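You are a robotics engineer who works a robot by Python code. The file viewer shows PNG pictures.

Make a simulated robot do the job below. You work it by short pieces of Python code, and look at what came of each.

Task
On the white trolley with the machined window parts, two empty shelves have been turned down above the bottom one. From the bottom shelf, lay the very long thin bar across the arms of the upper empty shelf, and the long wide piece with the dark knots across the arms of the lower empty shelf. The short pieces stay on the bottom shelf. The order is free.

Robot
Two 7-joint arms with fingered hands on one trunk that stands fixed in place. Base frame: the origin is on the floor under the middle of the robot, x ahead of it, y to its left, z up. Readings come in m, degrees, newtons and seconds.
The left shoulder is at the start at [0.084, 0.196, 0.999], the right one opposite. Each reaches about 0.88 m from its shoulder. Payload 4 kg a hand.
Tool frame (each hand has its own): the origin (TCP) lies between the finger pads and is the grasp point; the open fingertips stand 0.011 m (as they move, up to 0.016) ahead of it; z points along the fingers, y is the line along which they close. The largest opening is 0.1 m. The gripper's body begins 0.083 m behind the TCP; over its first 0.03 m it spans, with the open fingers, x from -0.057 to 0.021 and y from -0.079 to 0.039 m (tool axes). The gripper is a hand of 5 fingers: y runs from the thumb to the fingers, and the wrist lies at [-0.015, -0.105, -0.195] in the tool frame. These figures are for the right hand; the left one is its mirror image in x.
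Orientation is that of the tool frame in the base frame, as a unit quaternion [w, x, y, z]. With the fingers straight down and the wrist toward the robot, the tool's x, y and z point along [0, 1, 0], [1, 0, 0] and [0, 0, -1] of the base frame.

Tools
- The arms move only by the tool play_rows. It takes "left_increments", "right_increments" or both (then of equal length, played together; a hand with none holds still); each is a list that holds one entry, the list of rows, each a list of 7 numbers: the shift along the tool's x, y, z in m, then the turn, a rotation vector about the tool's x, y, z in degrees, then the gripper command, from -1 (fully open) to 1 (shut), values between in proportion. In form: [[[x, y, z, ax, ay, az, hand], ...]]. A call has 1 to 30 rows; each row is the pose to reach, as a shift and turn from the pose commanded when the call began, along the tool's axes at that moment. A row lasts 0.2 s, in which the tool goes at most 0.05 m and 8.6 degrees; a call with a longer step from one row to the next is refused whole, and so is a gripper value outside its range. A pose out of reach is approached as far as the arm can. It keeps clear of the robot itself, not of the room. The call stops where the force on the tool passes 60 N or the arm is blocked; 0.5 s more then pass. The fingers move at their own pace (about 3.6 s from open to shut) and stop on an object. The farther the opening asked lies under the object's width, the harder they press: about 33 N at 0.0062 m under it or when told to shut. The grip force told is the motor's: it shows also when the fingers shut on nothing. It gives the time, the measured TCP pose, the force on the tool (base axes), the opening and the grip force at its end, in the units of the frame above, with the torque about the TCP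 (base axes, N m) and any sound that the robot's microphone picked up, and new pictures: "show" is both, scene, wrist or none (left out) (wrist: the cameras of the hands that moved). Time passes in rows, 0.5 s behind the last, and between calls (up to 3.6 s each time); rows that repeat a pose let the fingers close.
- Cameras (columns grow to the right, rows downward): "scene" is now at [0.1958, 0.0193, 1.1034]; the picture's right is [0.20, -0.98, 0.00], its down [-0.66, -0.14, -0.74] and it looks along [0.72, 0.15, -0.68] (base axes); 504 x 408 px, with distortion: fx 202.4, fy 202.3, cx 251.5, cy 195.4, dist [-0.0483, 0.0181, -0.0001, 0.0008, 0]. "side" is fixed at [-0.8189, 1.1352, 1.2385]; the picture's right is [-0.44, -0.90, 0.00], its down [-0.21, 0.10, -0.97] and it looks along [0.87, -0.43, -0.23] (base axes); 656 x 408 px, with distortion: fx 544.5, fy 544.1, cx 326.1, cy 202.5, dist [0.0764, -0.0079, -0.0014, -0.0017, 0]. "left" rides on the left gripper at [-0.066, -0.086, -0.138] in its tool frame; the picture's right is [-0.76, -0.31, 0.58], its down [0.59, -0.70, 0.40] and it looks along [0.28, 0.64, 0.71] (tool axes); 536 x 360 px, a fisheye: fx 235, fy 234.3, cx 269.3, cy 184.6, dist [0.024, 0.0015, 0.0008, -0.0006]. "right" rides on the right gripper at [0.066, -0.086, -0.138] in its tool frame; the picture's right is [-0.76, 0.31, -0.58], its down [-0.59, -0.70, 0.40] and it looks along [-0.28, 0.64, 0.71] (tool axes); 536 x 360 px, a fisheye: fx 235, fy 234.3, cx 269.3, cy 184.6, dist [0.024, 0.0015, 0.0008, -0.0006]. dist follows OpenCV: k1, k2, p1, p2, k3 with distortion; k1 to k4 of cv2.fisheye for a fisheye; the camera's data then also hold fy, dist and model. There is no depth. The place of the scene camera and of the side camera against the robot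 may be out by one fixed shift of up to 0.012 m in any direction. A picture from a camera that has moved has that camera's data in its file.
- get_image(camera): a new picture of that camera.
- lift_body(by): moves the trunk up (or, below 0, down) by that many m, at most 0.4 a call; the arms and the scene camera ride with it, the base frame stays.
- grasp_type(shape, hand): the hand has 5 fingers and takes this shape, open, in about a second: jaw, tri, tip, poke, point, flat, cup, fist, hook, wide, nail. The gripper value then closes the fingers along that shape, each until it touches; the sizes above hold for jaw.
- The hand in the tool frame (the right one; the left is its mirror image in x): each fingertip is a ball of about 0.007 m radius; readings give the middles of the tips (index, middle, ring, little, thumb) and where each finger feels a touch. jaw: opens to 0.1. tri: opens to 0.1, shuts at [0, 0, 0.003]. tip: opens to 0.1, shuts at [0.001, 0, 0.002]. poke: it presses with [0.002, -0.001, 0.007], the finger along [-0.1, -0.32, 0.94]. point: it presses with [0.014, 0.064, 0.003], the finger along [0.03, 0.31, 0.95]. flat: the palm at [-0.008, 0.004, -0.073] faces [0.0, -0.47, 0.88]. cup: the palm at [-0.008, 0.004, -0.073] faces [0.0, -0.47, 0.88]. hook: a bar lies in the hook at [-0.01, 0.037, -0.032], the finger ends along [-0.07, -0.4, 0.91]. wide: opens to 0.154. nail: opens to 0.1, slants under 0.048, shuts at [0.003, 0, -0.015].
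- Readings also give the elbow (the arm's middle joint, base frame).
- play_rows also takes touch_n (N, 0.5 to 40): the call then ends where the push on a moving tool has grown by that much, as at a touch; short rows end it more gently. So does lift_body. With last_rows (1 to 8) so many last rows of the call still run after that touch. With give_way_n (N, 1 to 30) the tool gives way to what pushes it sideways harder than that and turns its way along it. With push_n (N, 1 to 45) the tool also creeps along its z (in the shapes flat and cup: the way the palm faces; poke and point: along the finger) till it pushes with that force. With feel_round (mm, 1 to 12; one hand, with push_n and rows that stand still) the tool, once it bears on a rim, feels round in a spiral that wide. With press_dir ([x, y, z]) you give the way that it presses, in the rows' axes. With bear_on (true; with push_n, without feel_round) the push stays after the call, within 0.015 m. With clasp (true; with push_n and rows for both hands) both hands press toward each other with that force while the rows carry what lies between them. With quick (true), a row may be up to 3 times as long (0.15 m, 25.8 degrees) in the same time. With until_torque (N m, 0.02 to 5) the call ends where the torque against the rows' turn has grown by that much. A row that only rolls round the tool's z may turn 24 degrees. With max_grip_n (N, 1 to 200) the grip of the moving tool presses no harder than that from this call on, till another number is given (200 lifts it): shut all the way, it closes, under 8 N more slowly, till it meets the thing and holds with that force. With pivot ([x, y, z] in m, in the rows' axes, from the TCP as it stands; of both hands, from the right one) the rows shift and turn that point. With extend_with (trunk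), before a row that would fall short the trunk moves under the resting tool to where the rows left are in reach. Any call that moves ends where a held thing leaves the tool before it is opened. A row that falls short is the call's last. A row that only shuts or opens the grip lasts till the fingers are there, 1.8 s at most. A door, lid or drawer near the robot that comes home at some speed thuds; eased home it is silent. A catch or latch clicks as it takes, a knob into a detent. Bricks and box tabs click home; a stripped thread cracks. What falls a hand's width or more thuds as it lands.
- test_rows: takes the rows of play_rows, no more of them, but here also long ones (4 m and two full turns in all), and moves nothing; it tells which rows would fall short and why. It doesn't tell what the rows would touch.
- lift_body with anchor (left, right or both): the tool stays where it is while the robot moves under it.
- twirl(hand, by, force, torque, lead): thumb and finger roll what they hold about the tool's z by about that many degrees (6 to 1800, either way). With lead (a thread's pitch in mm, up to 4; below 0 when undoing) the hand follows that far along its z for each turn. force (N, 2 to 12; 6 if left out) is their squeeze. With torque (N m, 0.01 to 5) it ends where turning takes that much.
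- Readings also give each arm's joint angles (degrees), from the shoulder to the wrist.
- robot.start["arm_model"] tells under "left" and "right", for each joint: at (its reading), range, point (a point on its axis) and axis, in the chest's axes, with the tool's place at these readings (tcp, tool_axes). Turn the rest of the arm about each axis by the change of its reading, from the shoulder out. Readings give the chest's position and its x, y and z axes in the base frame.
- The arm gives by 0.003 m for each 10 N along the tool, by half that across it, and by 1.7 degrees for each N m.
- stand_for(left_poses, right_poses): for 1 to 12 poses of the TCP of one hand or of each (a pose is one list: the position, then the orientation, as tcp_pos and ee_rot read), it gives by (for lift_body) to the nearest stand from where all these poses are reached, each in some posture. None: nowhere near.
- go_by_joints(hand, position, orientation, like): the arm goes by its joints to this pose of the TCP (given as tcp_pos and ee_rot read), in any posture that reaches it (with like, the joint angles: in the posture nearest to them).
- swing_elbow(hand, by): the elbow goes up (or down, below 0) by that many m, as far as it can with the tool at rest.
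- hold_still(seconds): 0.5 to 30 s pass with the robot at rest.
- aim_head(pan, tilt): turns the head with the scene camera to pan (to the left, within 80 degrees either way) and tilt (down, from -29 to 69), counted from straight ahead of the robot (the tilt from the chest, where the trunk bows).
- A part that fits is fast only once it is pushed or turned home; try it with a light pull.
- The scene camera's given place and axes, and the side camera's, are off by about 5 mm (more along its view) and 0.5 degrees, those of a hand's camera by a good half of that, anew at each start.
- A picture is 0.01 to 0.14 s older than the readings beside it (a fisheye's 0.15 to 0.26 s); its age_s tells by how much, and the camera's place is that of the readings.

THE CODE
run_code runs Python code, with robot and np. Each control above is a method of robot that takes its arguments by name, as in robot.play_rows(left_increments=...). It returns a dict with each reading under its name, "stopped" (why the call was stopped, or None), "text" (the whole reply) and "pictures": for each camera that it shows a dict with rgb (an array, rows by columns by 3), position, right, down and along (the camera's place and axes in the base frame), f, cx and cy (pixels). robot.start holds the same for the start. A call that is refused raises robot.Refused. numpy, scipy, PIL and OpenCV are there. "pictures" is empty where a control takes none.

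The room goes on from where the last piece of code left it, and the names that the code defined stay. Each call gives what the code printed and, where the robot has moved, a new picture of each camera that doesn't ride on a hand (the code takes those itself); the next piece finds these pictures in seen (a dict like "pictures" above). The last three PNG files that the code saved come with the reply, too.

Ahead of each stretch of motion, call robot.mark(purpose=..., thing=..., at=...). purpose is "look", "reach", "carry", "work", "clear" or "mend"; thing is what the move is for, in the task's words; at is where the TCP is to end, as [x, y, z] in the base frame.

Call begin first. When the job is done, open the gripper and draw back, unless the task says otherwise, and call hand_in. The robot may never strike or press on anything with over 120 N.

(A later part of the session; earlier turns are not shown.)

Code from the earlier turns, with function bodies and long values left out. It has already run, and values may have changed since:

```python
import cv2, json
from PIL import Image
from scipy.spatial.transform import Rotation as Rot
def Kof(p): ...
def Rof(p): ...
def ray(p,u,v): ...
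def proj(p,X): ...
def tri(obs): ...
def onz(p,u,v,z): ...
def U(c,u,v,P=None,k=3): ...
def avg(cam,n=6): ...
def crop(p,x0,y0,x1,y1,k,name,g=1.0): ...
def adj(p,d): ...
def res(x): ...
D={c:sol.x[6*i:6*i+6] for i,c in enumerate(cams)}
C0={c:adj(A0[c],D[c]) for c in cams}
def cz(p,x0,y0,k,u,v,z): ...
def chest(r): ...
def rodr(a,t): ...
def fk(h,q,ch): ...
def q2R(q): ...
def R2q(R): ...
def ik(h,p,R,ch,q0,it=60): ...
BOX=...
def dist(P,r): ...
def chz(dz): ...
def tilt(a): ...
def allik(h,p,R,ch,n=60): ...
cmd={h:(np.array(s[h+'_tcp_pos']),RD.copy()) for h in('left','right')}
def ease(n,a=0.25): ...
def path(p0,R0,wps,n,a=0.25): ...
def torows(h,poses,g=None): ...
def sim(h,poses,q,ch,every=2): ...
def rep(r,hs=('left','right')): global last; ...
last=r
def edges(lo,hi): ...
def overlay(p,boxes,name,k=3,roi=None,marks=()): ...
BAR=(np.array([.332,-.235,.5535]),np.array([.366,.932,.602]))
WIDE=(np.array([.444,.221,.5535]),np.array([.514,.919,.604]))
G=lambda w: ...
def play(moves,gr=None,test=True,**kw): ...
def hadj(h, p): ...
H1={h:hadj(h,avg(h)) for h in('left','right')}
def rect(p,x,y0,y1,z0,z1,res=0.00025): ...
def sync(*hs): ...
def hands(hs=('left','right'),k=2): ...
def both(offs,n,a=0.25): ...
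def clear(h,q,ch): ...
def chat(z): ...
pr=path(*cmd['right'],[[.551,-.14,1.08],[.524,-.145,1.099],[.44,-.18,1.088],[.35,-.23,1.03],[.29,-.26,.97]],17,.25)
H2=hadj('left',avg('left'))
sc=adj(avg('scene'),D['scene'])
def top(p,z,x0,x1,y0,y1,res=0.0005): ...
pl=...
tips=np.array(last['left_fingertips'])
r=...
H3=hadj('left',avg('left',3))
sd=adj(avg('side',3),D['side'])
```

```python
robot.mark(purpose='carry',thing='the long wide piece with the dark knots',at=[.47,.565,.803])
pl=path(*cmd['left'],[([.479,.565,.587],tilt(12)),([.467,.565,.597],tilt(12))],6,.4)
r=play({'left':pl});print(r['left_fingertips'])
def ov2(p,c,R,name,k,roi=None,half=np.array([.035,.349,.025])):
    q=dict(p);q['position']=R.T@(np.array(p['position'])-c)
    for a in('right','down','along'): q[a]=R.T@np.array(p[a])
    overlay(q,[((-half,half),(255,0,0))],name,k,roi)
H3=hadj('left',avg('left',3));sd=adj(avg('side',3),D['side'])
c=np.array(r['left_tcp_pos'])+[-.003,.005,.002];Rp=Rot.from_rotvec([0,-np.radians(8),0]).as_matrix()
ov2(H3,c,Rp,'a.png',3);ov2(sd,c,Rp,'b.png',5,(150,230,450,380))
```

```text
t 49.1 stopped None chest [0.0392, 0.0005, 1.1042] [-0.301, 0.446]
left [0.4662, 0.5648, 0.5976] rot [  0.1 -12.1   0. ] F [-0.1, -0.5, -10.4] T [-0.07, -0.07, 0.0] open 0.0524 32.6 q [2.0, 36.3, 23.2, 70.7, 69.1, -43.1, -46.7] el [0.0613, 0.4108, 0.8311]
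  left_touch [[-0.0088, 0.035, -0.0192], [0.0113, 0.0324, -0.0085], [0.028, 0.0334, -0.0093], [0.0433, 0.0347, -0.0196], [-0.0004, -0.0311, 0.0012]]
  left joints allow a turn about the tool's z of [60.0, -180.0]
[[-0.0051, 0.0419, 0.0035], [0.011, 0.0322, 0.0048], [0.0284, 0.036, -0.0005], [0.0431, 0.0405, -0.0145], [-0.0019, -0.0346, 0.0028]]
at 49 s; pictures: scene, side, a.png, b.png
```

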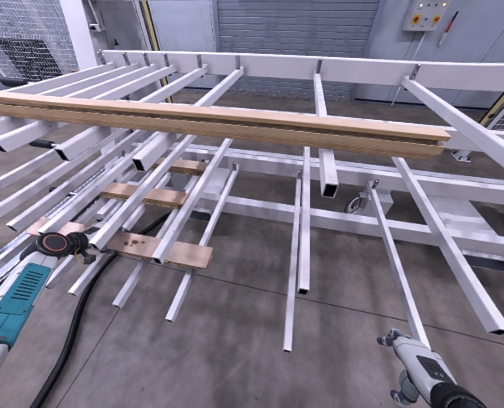

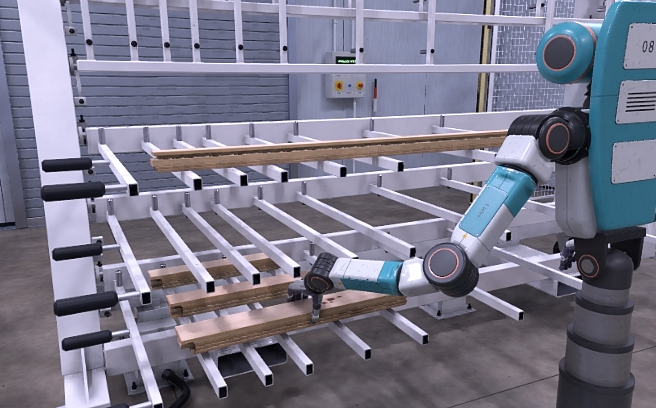

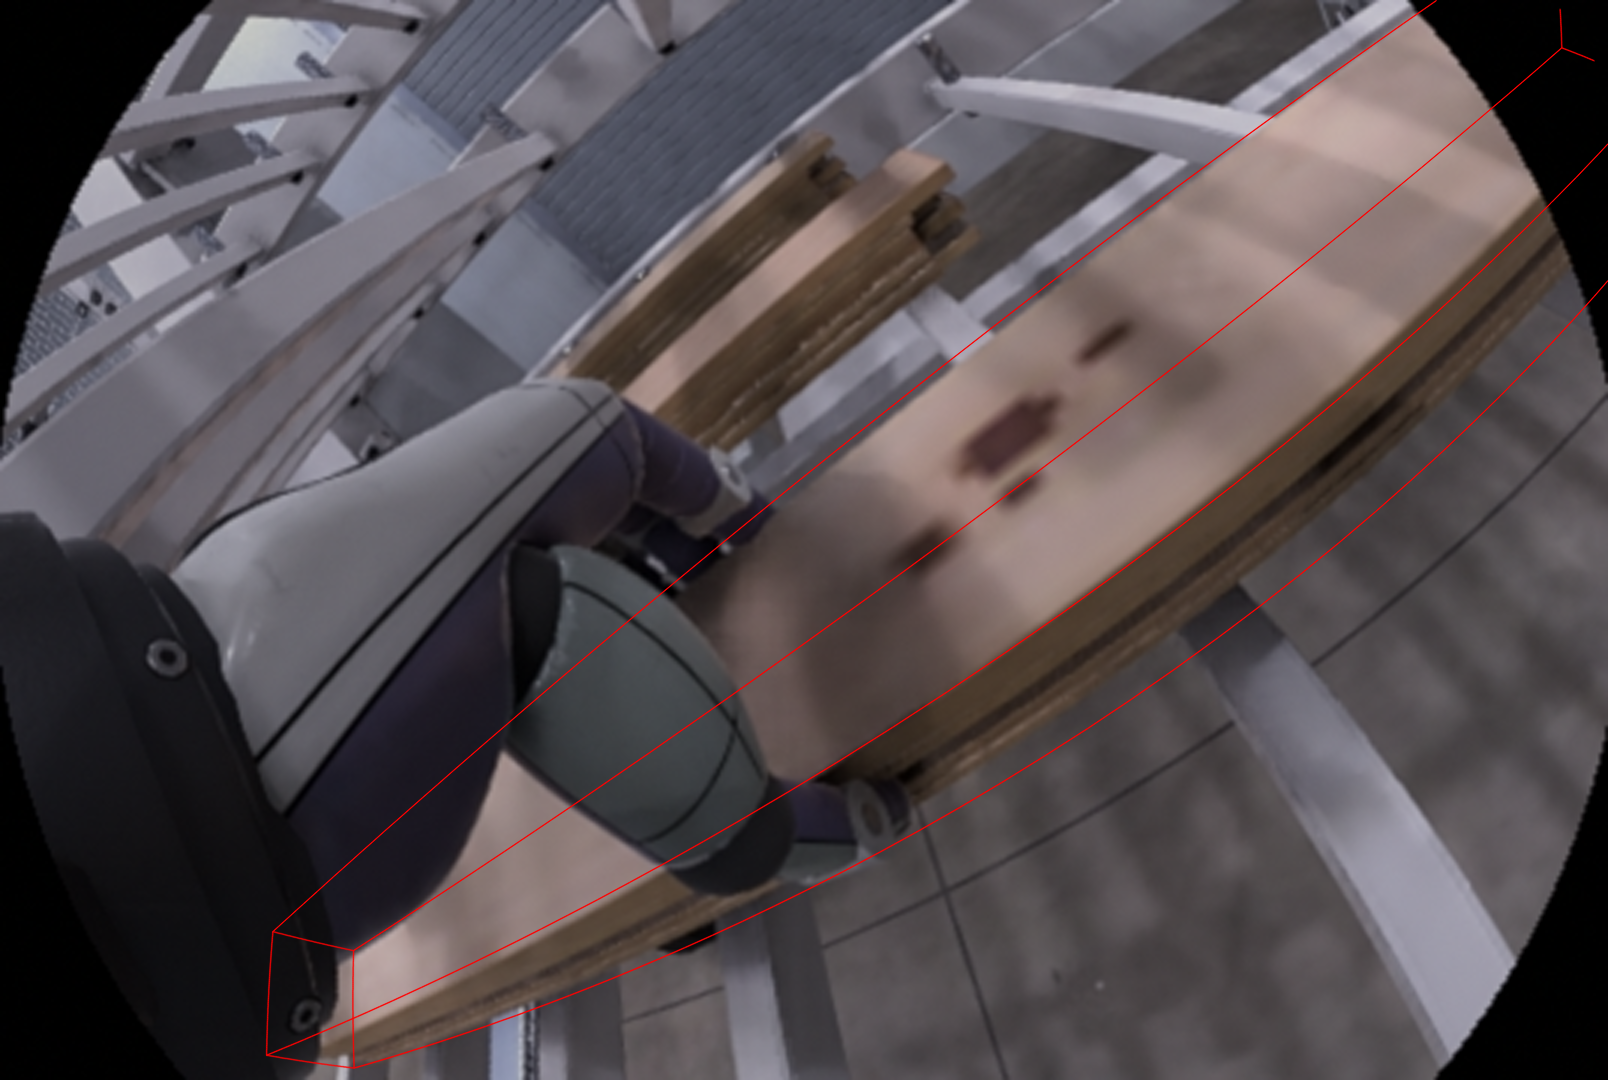

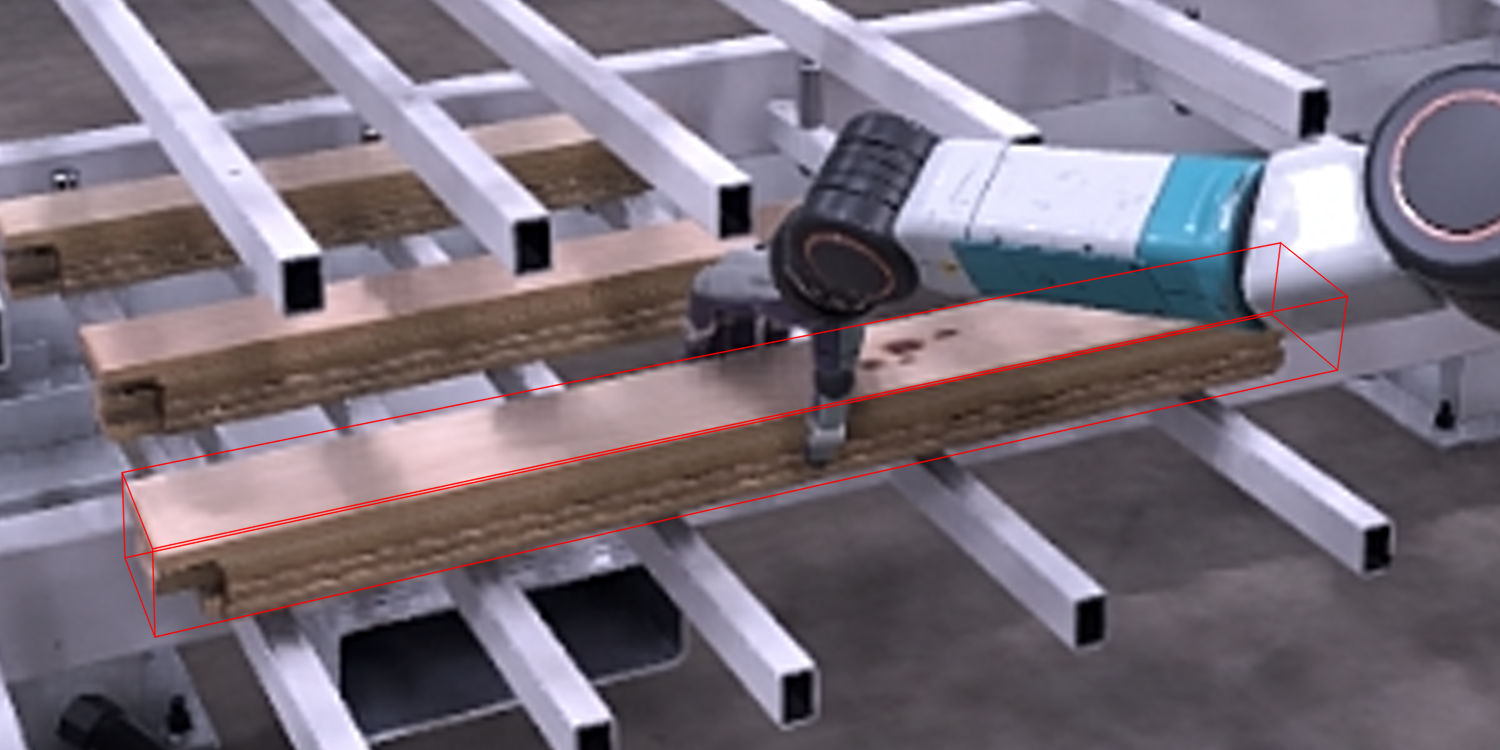

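```python
robot.mark(purpose='carry',thing='the long wide piece with the dark knots',at=[.485,.56,.803])
pl=path(*cmd['left'],[([.42,.563,.606],tilt(12)),([.345,.56,.628],tilt(10)),([.297,.56,.68],tilt(8))],14,.35)
sim('left',pl,last['left_joint angles'],chest(last),3)
r=play({'left':pl});print(r['left_fingertips'])
H3=hadj('left',avg('left',3));sd=adj(avg('side',3),D['side']);sc=adj(avg('scene',3),D['scene'])
c=np.array(r['left_tcp_pos'])+[-.003,.005,.001];Rp=Rot.from_rotvec([0,-np.radians(2),0]).as_matrix()
ov2(H3,c,Rp,'a.png',2);ov2(sd,c,Rp,'b.png',5,(160,230,480,380));ov2(sc,c,Rp,'c.png',5,(0,200,220,360))
```

```text
0 [0.464 0.565 0.597] [  1.  36.  23.  71.  69. -43. -47.] [0.06 0.41 0.83] 0.0 cam (0.011, 'M5')
3 [0.426 0.563 0.605] [ -7.  35.  28.  78.  71. -44. -46.] [0.02 0.41 0.83] 0.0 palm (0.019, 'M4')
6 [0.37  0.561 0.618] [-18.  34.  34.  87.  72. -45. -44.] [-0.03  0.4   0.84] 0.0 palm (0.031, 'M4')
9 [0.324 0.56  0.644] [-26.  33.  41.  95.  73. -48. -41.] [-0.07  0.4   0.86] 0.0 fing (0.034, 'M4')
12 [0.299 0.56  0.677] [-32.  33.  46. 102.  74. -52. -38.] [-0.1   0.4   0.87] 0.0 fing (0.03, 'M4')
13 [0.297 0.56  0.68 ] [-33.  33.  47. 102.  74. -52. -38.] [-0.1   0.4   0.88] 0.0 fing (0.029, 'M4')
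t 52.5 stopped None chest [0.0391, 0.0006, 1.1042] [-0.301, 0.446]
left [0.2963, 0.5607, 0.6794] rot [ 0.  -7.9  0.1] F [-0.3, -0.4, -9.8] T [-0.01, -0.01, 0.01] open 0.0529 32.7 q [-32.6, 33.1, 46.8, 102.2, 74.2, -52.1, -37.4] el [-0.1023, 0.403, 0.8793]
  left_touch [[-0.0078, 0.0353, -0.0187], [0.0107, 0.0327, -0.0097], [0.0275, 0.033, -0.0089], [0.0428, 0.0337, -0.0203], [-0.0001, -0.031, 0.0013]]
  left joints allow a turn about the tool's z of [170.0, -280.0]
[[-0.0051, 0.0419, 0.0035], [0.011, 0.0322, 0.0048], [0.0263, 0.036, 0.0001], [0.042, 0.0409, -0.0156], [-0.0008, -0.0343, 0.0023]]
at 52 s; pictures: scene, side, a.png, b.png, c.png
```

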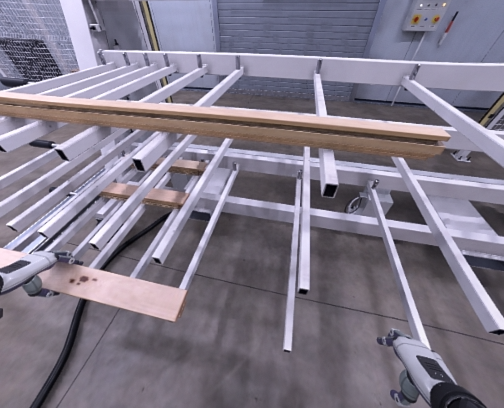

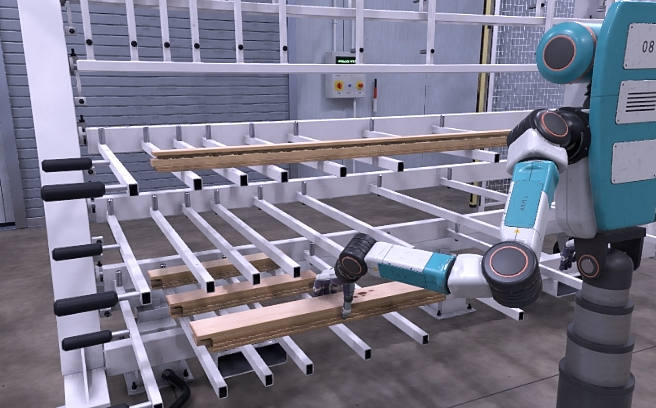

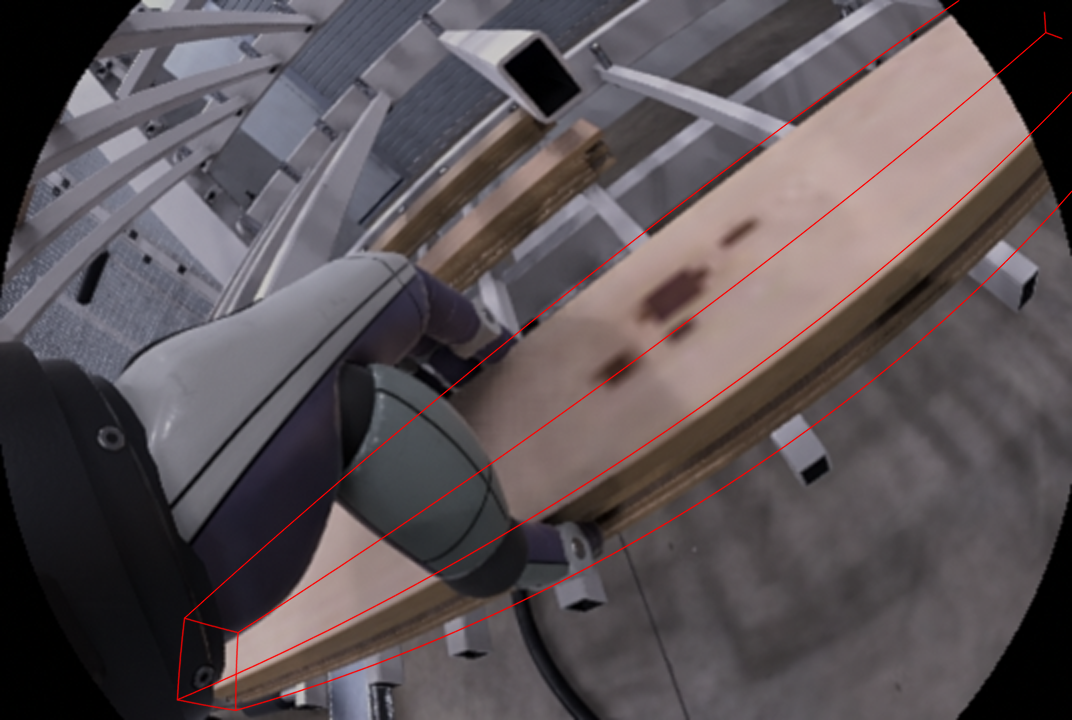

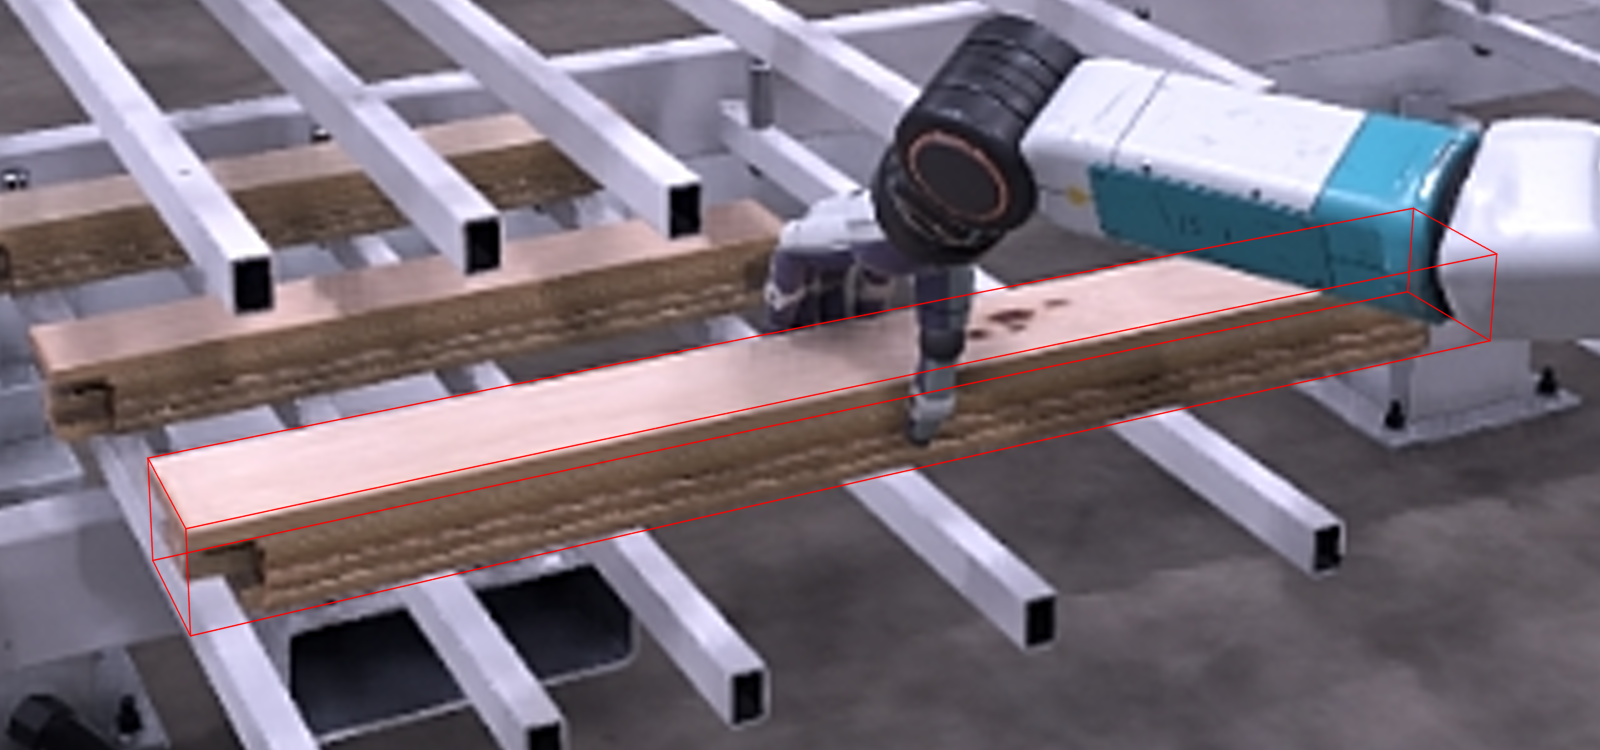

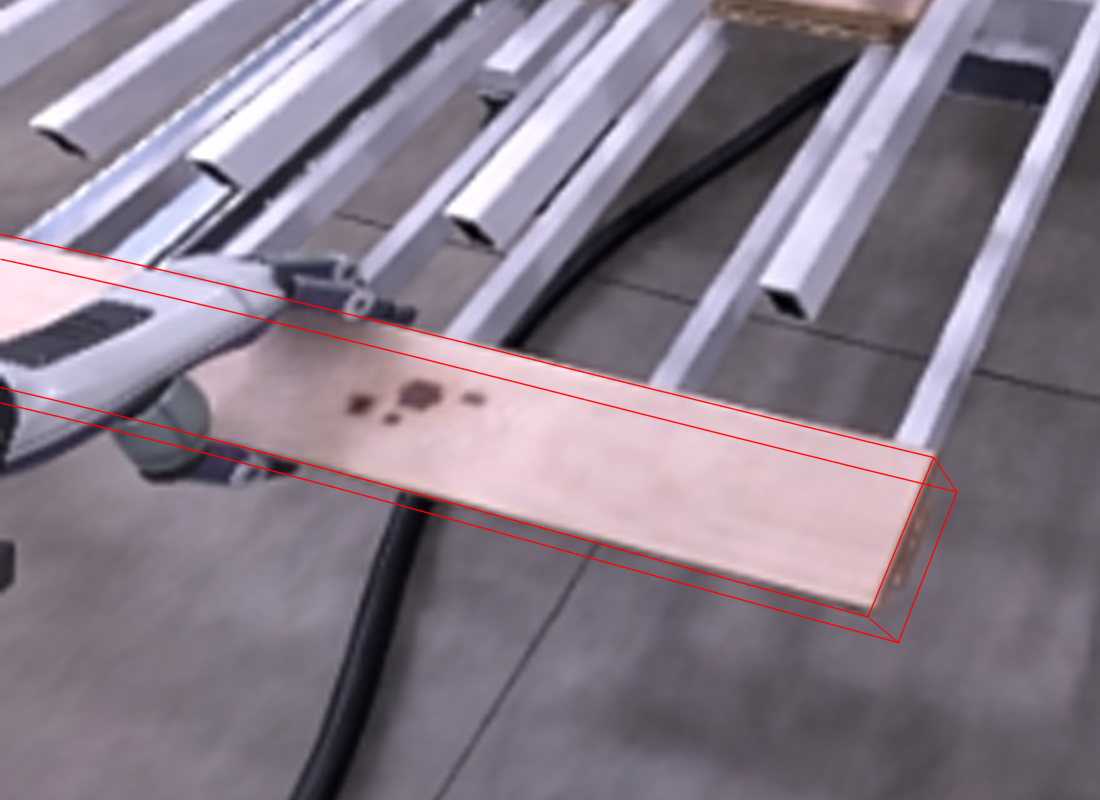

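```python
robot.mark(purpose='carry',thing='the long wide piece with the dark knots',at=[.485,.558,.803])
pl=path(*cmd['left'],[([.295,.56,.76],tilt(8)),([.30,.56,.815],tilt(8)),([.335,.559,.836],tilt(8)),([.44,.558,.83],tilt(7)),([.485,.558,.813],tilt(6.5))],20,.25)
sim('left',pl,last['left_joint angles'],chest(last),2)
r=play({'left':pl})
if not r['stopped']:
    r=play({'left':path(*cmd['left'],[[.485,.558,.801]],5,.2)},touch_n=9)
print(r['left_fingertips'])
H3=hadj('left',avg('left',3));sd=adj(avg('side',3),D['side']);sc=adj(avg('scene',3),D['scene'])
c=np.array([.482,.563,.805]);Rp=np.eye(3)
ov2(H3,c,Rp,'a.png',2);ov2(sd,c,Rp,'b.png',5,(140,170,460,320))
```

```text
0 [0.297 0.56  0.683] [-33.  33.  47. 103.  74. -52. -37.] [-0.1   0.4   0.88] 0.0 fing (0.027, 'M4')
2 [0.296 0.56  0.707] [-34.  34.  50. 105.  75. -54. -35.] [-0.11  0.41  0.88] 0.0 fing (0.022, 'M4')
4 [0.295 0.56  0.744] [-36.  36.  54. 109.  75. -58. -31.] [-0.11  0.42  0.9 ] 0.0 fing (0.015, 'M4')
6 [0.296 0.56  0.786] [-38.  38.  59. 113.  77. -62. -26.] [-0.11  0.43  0.91] 0.0 fing (0.018, 'M4')
8 [0.304 0.56  0.822] [-38.  41.  63. 115.  78. -65. -22.] [-0.1   0.44  0.92] 0.0 fing (0.045, 'M4')
10 [0.343 0.559 0.836] [-35.  47.  59. 113.  76. -64. -17.] [-0.08  0.46  0.93] 0.0 fing (0.059, 'M4')
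12 [0.383 0.558 0.835] [-32.  53.  53. 109.  74. -61. -13.] [-0.04  0.48  0.94] 0.0 fing (0.058, 'M4')
14 [0.424 0.558 0.832] [-27.  59.  44. 104.  73. -58.  -9.] [-0.01  0.5   0.96] 0.0 palm (0.044, 'U4')
16 [0.461 0.558 0.824] [-21.  66.  34.  99.  74. -53.  -6.] [0.02 0.52 0.98] 0.0 palm (0.032, 'U4')
18 [0.482 0.558 0.814] [-16.  70.  26.  95.  75. -49.  -5.] [0.04 0.52 0.99] 0.0 palm (0.029, 'U4')
19 [0.485 0.558 0.813] [-16.  70.  24.  94.  75. -48.  -5.] [0.04 0.52 0.99] 0.0 palm (0.028, 'U4')
t 56.9 stopped None chest [0.0394, 0.0006, 1.104] [-0.301, 0.446]
left [0.4832, 0.5584, 0.8133] rot [-0.1 -6.7  0. ] F [0.5, 0.6, -9.3] T [-0.07, -0.01, -0.01] open 0.0521 33.2 q [-15.4, 70.0, 24.4, 94.4, 75.4, -48.5, -5.3] el [0.0411, 0.522, 0.9919]
  left_touch [[-0.0075, 0.0345, -0.0188], [0.0105, 0.0339, -0.0109], [0.029, 0.0338, -0.015], [0.0432, 0.034, -0.0196], [0.0002, -0.0307, 0.0002]]
  left joints allow a turn about the tool's z of [150.0, -180.0]
t 58.6 stopped stopped in row 5 (left hand): the force on the tool changed by as much as was asked; the commanded pose now lies on the row's line, as far along as the tool got chest [0.0392, 0.0002, 1.104] [-0.3, 0.446]
left [0.484, 0.5586, 0.8056] rot [ 0.  -6.5  0. ] F [-0.3, -0.1, -5.3] T [-0.04, 0.12, -0.05] open 0.0519 33.5 q [-14.9, 69.9, 23.3, 94.0, 75.2, -47.9, -5.4] el [0.0425, 0.5242, 0.9929]
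  left_touch [[-0.0083, 0.0356, -0.0193], [0.0111, 0.0346, -0.0112], [0.0279, 0.0341, -0.0147], [0.0436, 0.0339, -0.0188], [-0.0001, -0.0315, 0.0009]]
  left joints allow a turn about the tool's z of [150.0, -180.0]
  stopped in row 5 (left hand) the force on the tool changed by as much as was asked; the commanded pose now lies on the row's line, as far along as the tool got
[[-0.0062, 0.0422, 0.0023], [0.0118, 0.0333, 0.0031], [0.0282, 0.0362, 0.0013], [0.0431, 0.041, -0.0148], [-0.0008, -0.0343, 0.0023]]
at 59 s; pictures: scene, side, a.png, b.png
```

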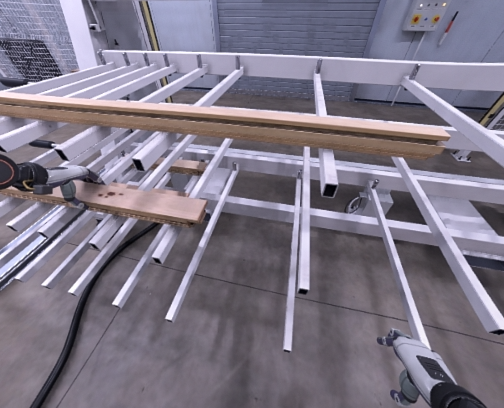

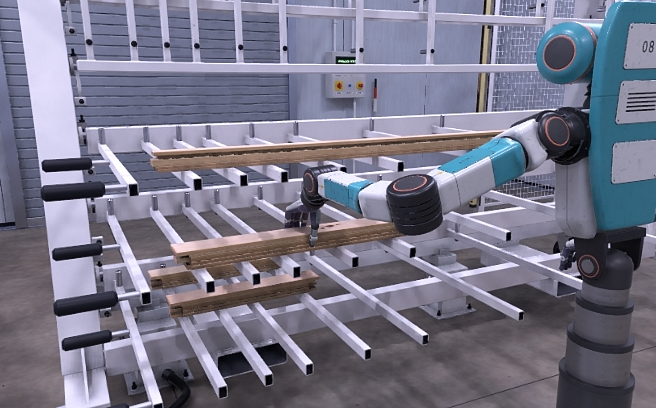

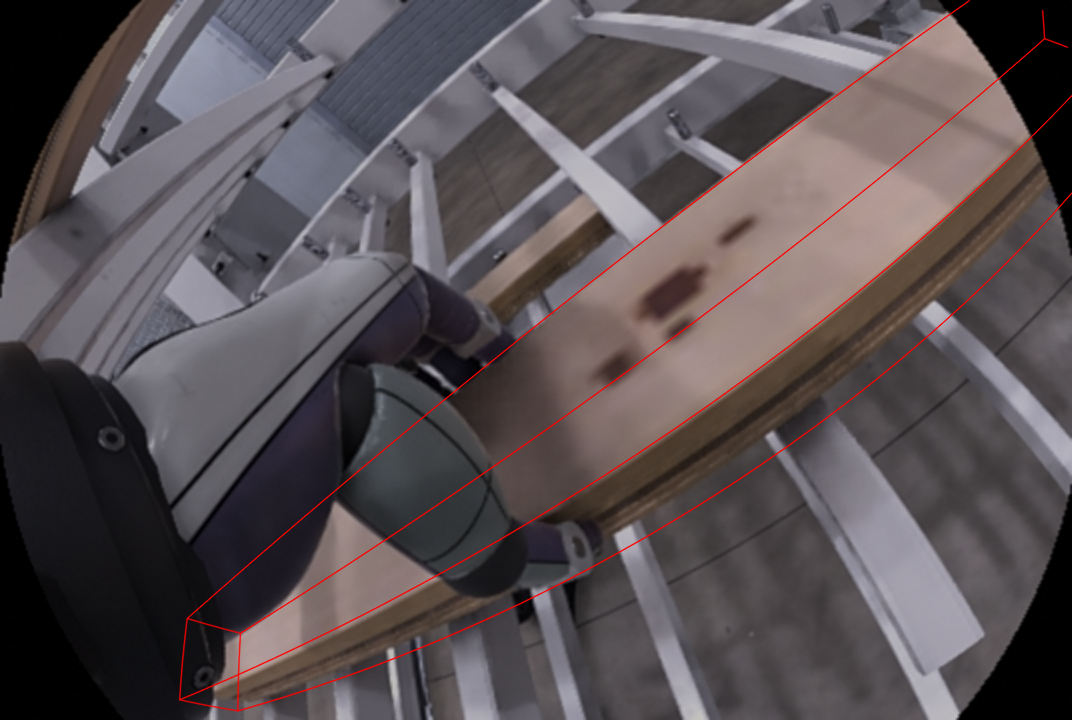

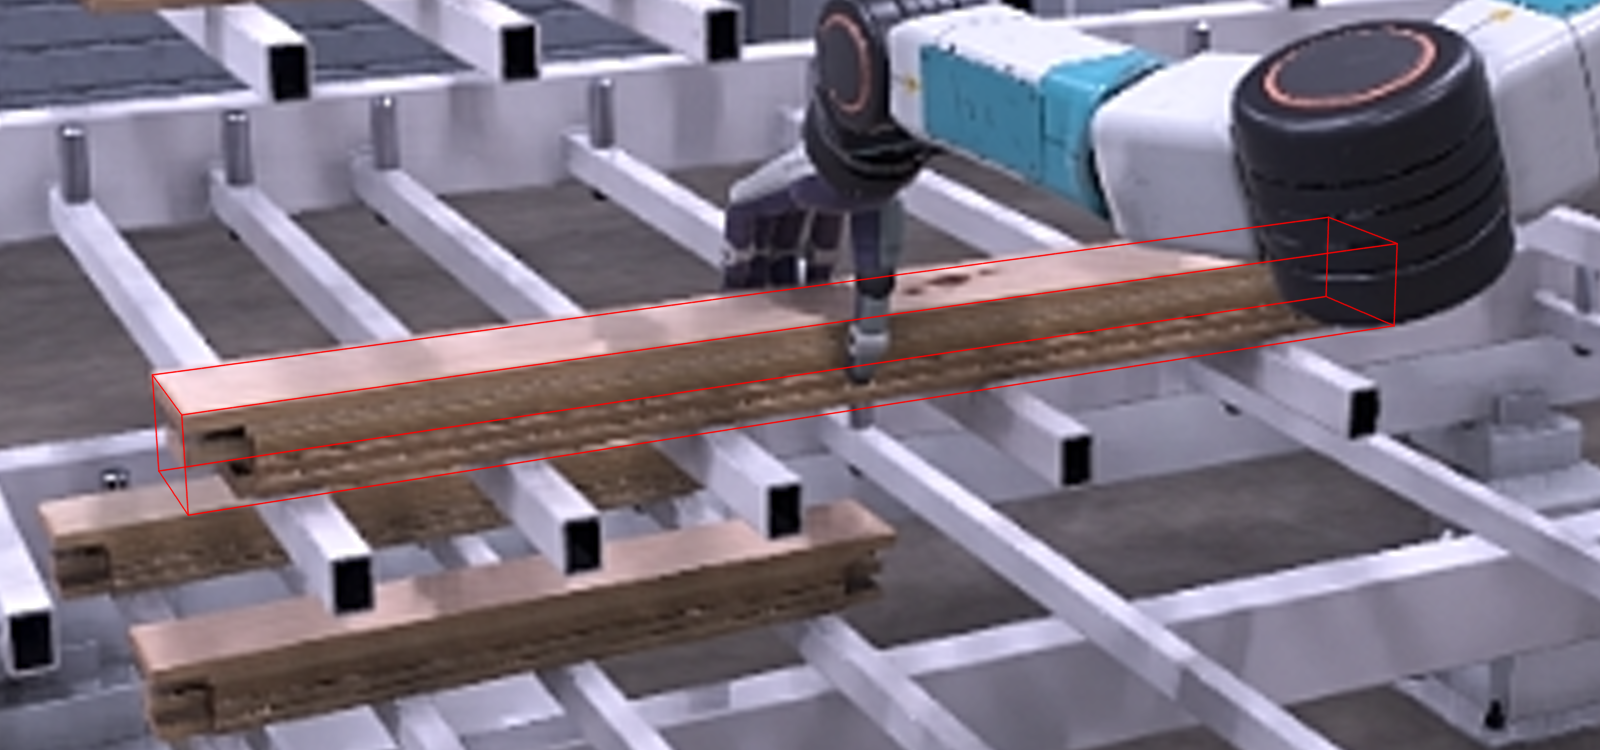

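```python
W2=(c-np.array([.035,.349,.025]),c+np.array([.035,.349,.025]))
robot.mark(purpose='clear',thing='the long wide piece with the dark knots',at=[.27,.54,.88])
p1=(cmd['left'][0]+[0,0,-.001],cmd['left'][1])
r=play({'left':[p1]*3},{'left':np.array([1,G(.08),-1])})
print(r['left_fingertips'])
sync('left')
pl=path(*cmd['left'],[([.483,.558,.828],tilt(14)),([.474,.558,.843],tilt(19)),([.42,.556,.856],tilt(22)),([.27,.54,.88],tilt(22))],15,.35)
sim('left',pl,last['left_joint angles'],chest(last),1)
tips=np.array(last['left_fingertips']);dm=[]
for p,R in pl:
    W=p+tips@R.T;dm.append((np.linalg.norm(np.maximum(np.maximum(W2[0]-W,W-W2[1]),0),axis=1)-.007).min())
print(np.round(dm,3))
q=last['left_joint angles'];cm=[]
for p,R in pl:
    q,e=ik('left',p,R,chest(last),q);cm.append(min(v[0] for v in clear('left',q,chest(last)).values()))
if r['left_opening']>.095 and 'left_touch' not in r and min(dm)>.005 and min(cm)>.012:
    r=play({'left':pl})
sd=adj(avg('side',3),D['side']);sc=adj(avg('scene',3),D['scene'])
off=np.array([.203,.002,.454]);bx=[((BAR[0]+off,BAR[1]+off),(255,0,0)),(W2,(255,0,0))]
overlay(sd,bx,'a.png',4,(120,100,560,340));overlay(sc,bx,'b.png',3)
```

```text
t 60.8 stopped None chest [0.0373, 0.001, 1.1047] [-0.3, 0.446]
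left [0.4837, 0.5583, 0.8056] rot [ 0.  -6.5  0. ] F [-0.6, 0.0, 1.1] T [0.04, -0.02, 0.0] open 0.0982 0.0 q [-14.6, 70.0, 22.8, 93.7, 75.3, -47.8, -5.5] el [0.0417, 0.5237, 0.9937]
  left_mean force [0.14, -0.3, -0.15]
  right_mean force [-0.24, 0.12, 0.28]
  left joints allow a turn about the tool's z of [150.0, -180.0]
[[-0.0059, 0.055, 0.0002], [0.0111, 0.0568, 0.0044], [0.0281, 0.0579, -0.0001], [0.0431, 0.0536, -0.0201], [-0.0002, -0.0574, 0.0027]]
0 [0.484 0.558 0.808] [-15.  69.  24.  94.  75. -47.  -5.] [0.04 0.52 0.99] 0.0 palm (0.032, 'U4')
1 [0.484 0.558 0.813] [-16.  68.  26.  95.  74. -47.  -6.] [0.04 0.52 0.98] 0.0 palm (0.032, 'U4')
2 [0.483 0.558 0.822] [-18.  66.  29.  97.  74. -46.  -7.] [0.03 0.52 0.98] 0.0 palm (0.032, 'U4')
3 [0.481 0.558 0.834] [-19.  63.  33.  99.  74. -45.  -9.] [0.02 0.51 0.96] 0.0 palm (0.032, 'U4')
4 [0.471 0.558 0.845] [-22.  59.  38. 102.  74. -45. -12.] [0.   0.5  0.95] 0.0 palm (0.033, 'U4')
5 [0.448 0.557 0.851] [-25.  54.  44. 105.  75. -46. -14.] [-0.02  0.49  0.94] 0.0 palm (0.038, 'U4')
6 [0.42  0.556 0.856] [-29.  50.  50. 109.  77. -48. -17.] [-0.05  0.48  0.93] 0.0 fing (0.044, 'U4')
7 [0.396 0.555 0.861] [-32.  47.  55. 112.  78. -50. -19.] [-0.07  0.47  0.92] 0.0 fing (0.054, 'U4')
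8 [0.371 0.553 0.865] [-35.  44.  59. 114.  80. -52. -20.] [-0.08  0.45  0.92] 0.0 fing (0.062, 'U4')
9 [0.347 0.55  0.87 ] [-37.  41.  63. 117.  82. -54. -22.] [-0.1   0.44  0.92] 0.0 fing (0.073, 'U4')
10 [0.323 0.547 0.873] [-39.  37.  66. 119.  85. -56. -24.] [-0.12  0.43  0.92] 0.0 fing (0.09, 'U4')
11 [0.301 0.545 0.876] [-41.  34.  69. 121.  87. -57. -26.] [-0.13  0.41  0.91] 0.0 fing (0.107, 'U4')
12 [0.284 0.542 0.878] [-42.  32.  72. 122.  89. -58. -28.] [-0.14  0.4   0.91] 0.0 fing (0.12, 'M4')
13 [0.274 0.541 0.88 ] [-43.  31.  73. 123.  90. -59. -29.] [-0.15  0.4   0.91] 0.0 fing (0.123, 'M5')
14 [0.27 0.54 0.88] [-43.  30.  73. 123.  90. -59. -29.] [-0.15  0.39  0.91] 0.0 fing (0.124, 'M5')
[0.011 0.013 0.012 0.013 0.022 0.031 0.036 0.041 0.05  0.066 0.086 0.104 0.12  0.129 0.133]
t 64.2 stopped None chest [0.0373, 0.0009, 1.1048] [-0.3, 0.446]
left [0.2698, 0.5407, 0.8789] rot [  0.2 -21.8   0.1] F [0.1, -0.2, 0.5] T [0.0, 0.0, -0.02] open 0.0983 0.0 q [-42.4, 30.3, 73.4, 122.9, 89.6, -59.9, -29.1] el [-0.1519, 0.3934, 0.9125]
  left joints allow a turn about the tool's z of [170.0, -160.0]
at 64 s; pictures: scene, side, a.png, b.png
```

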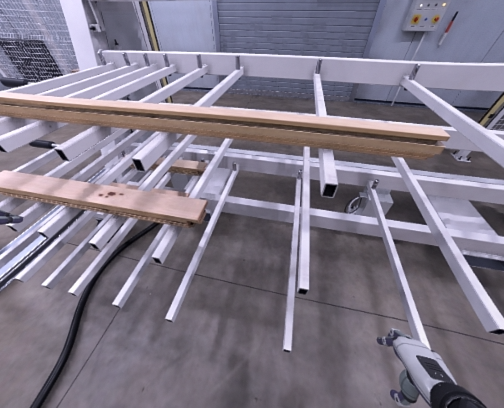

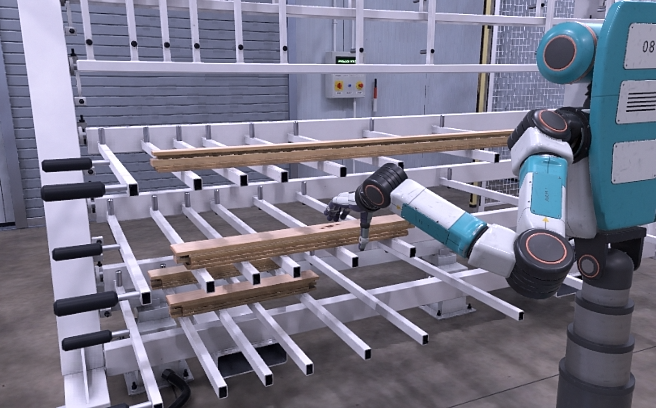

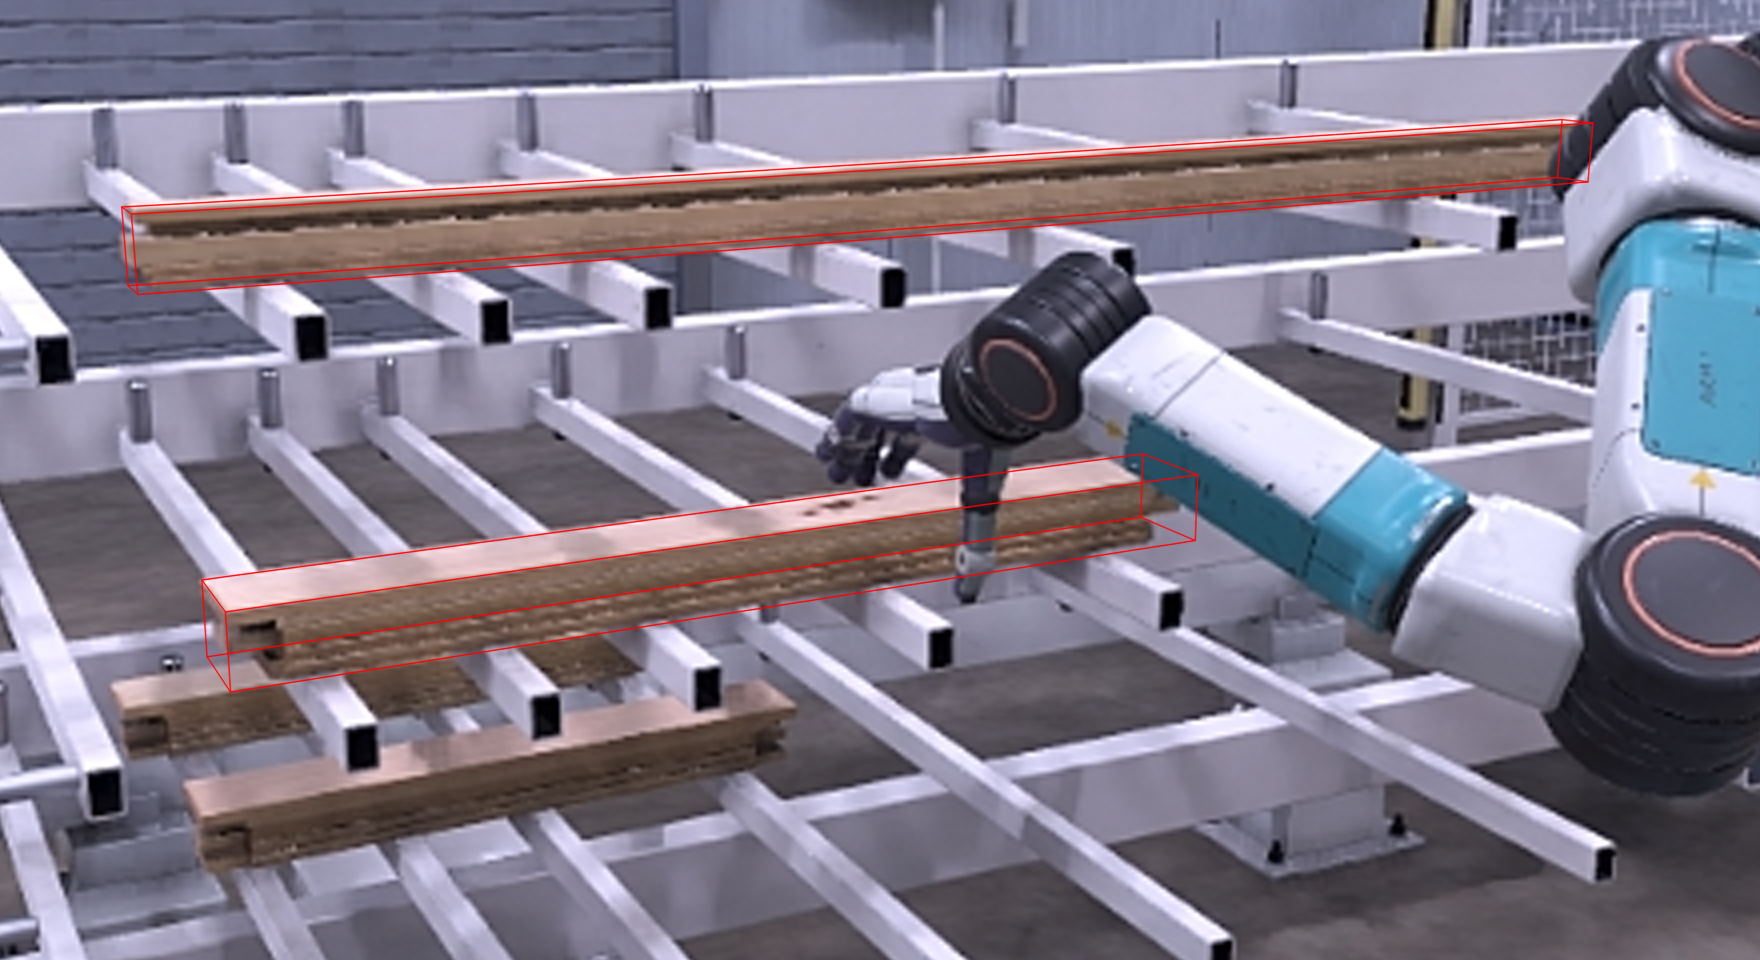

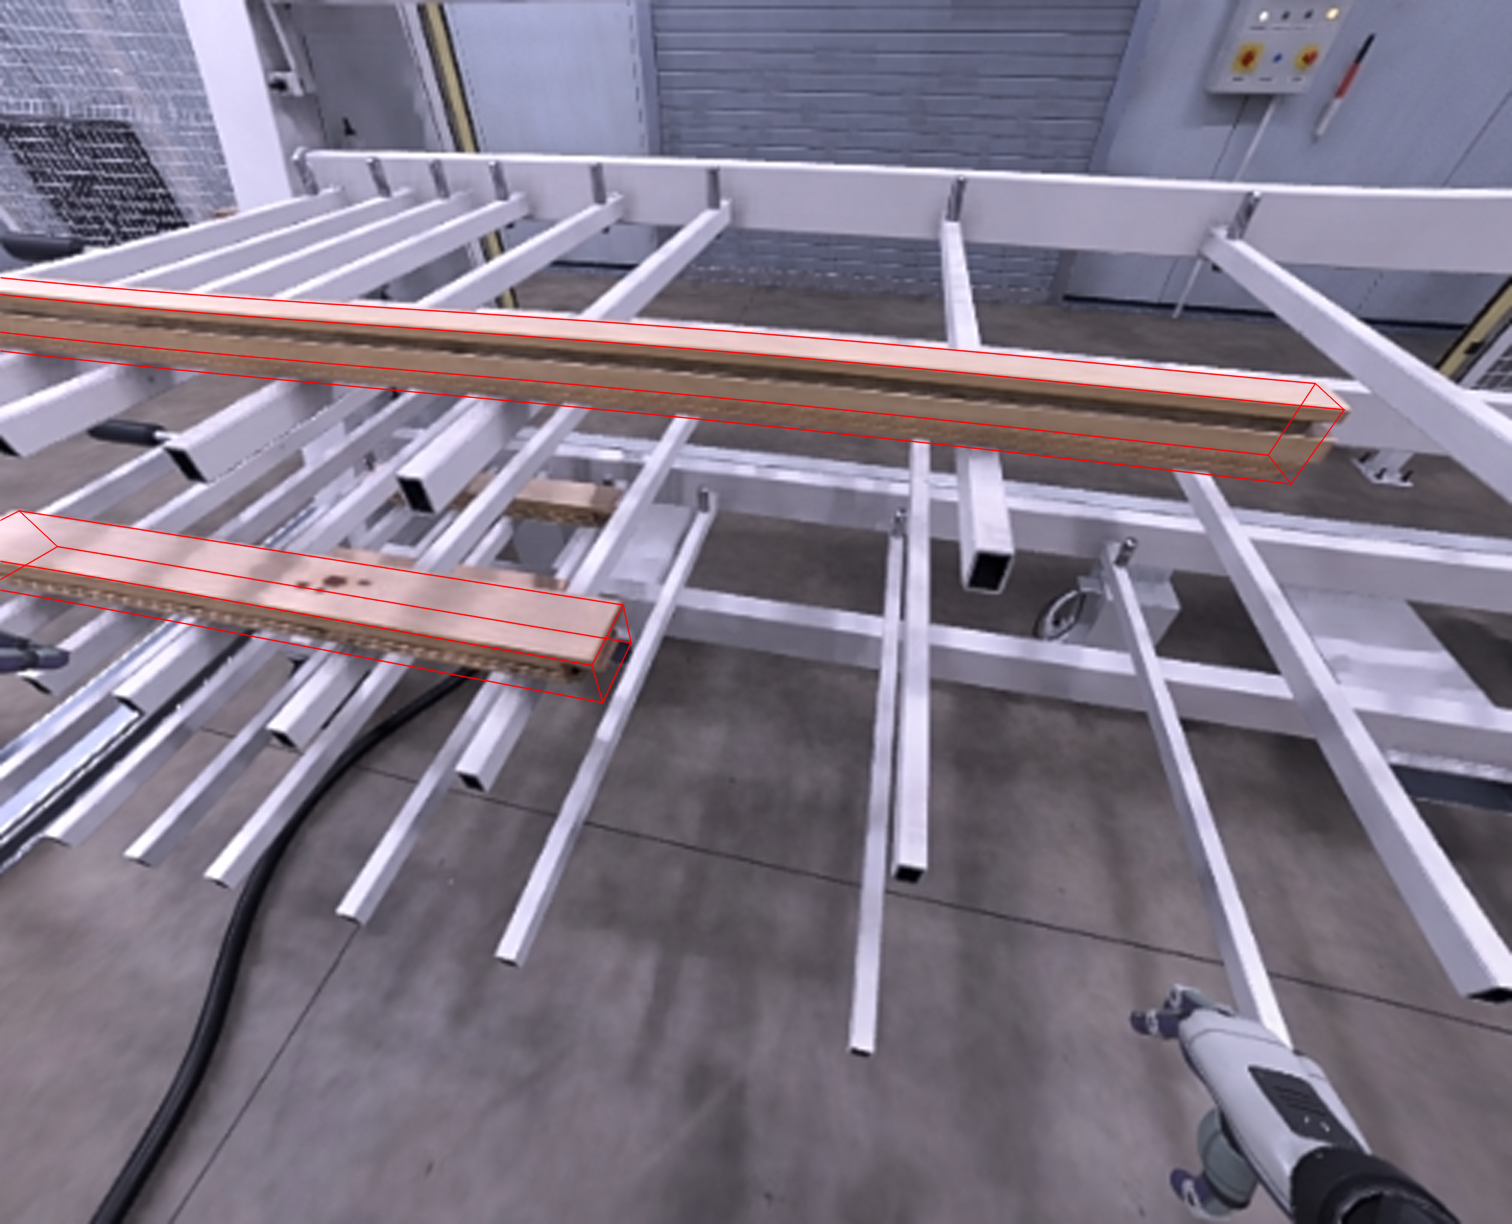

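Request:
hand_in()

```text
Handed in.
```

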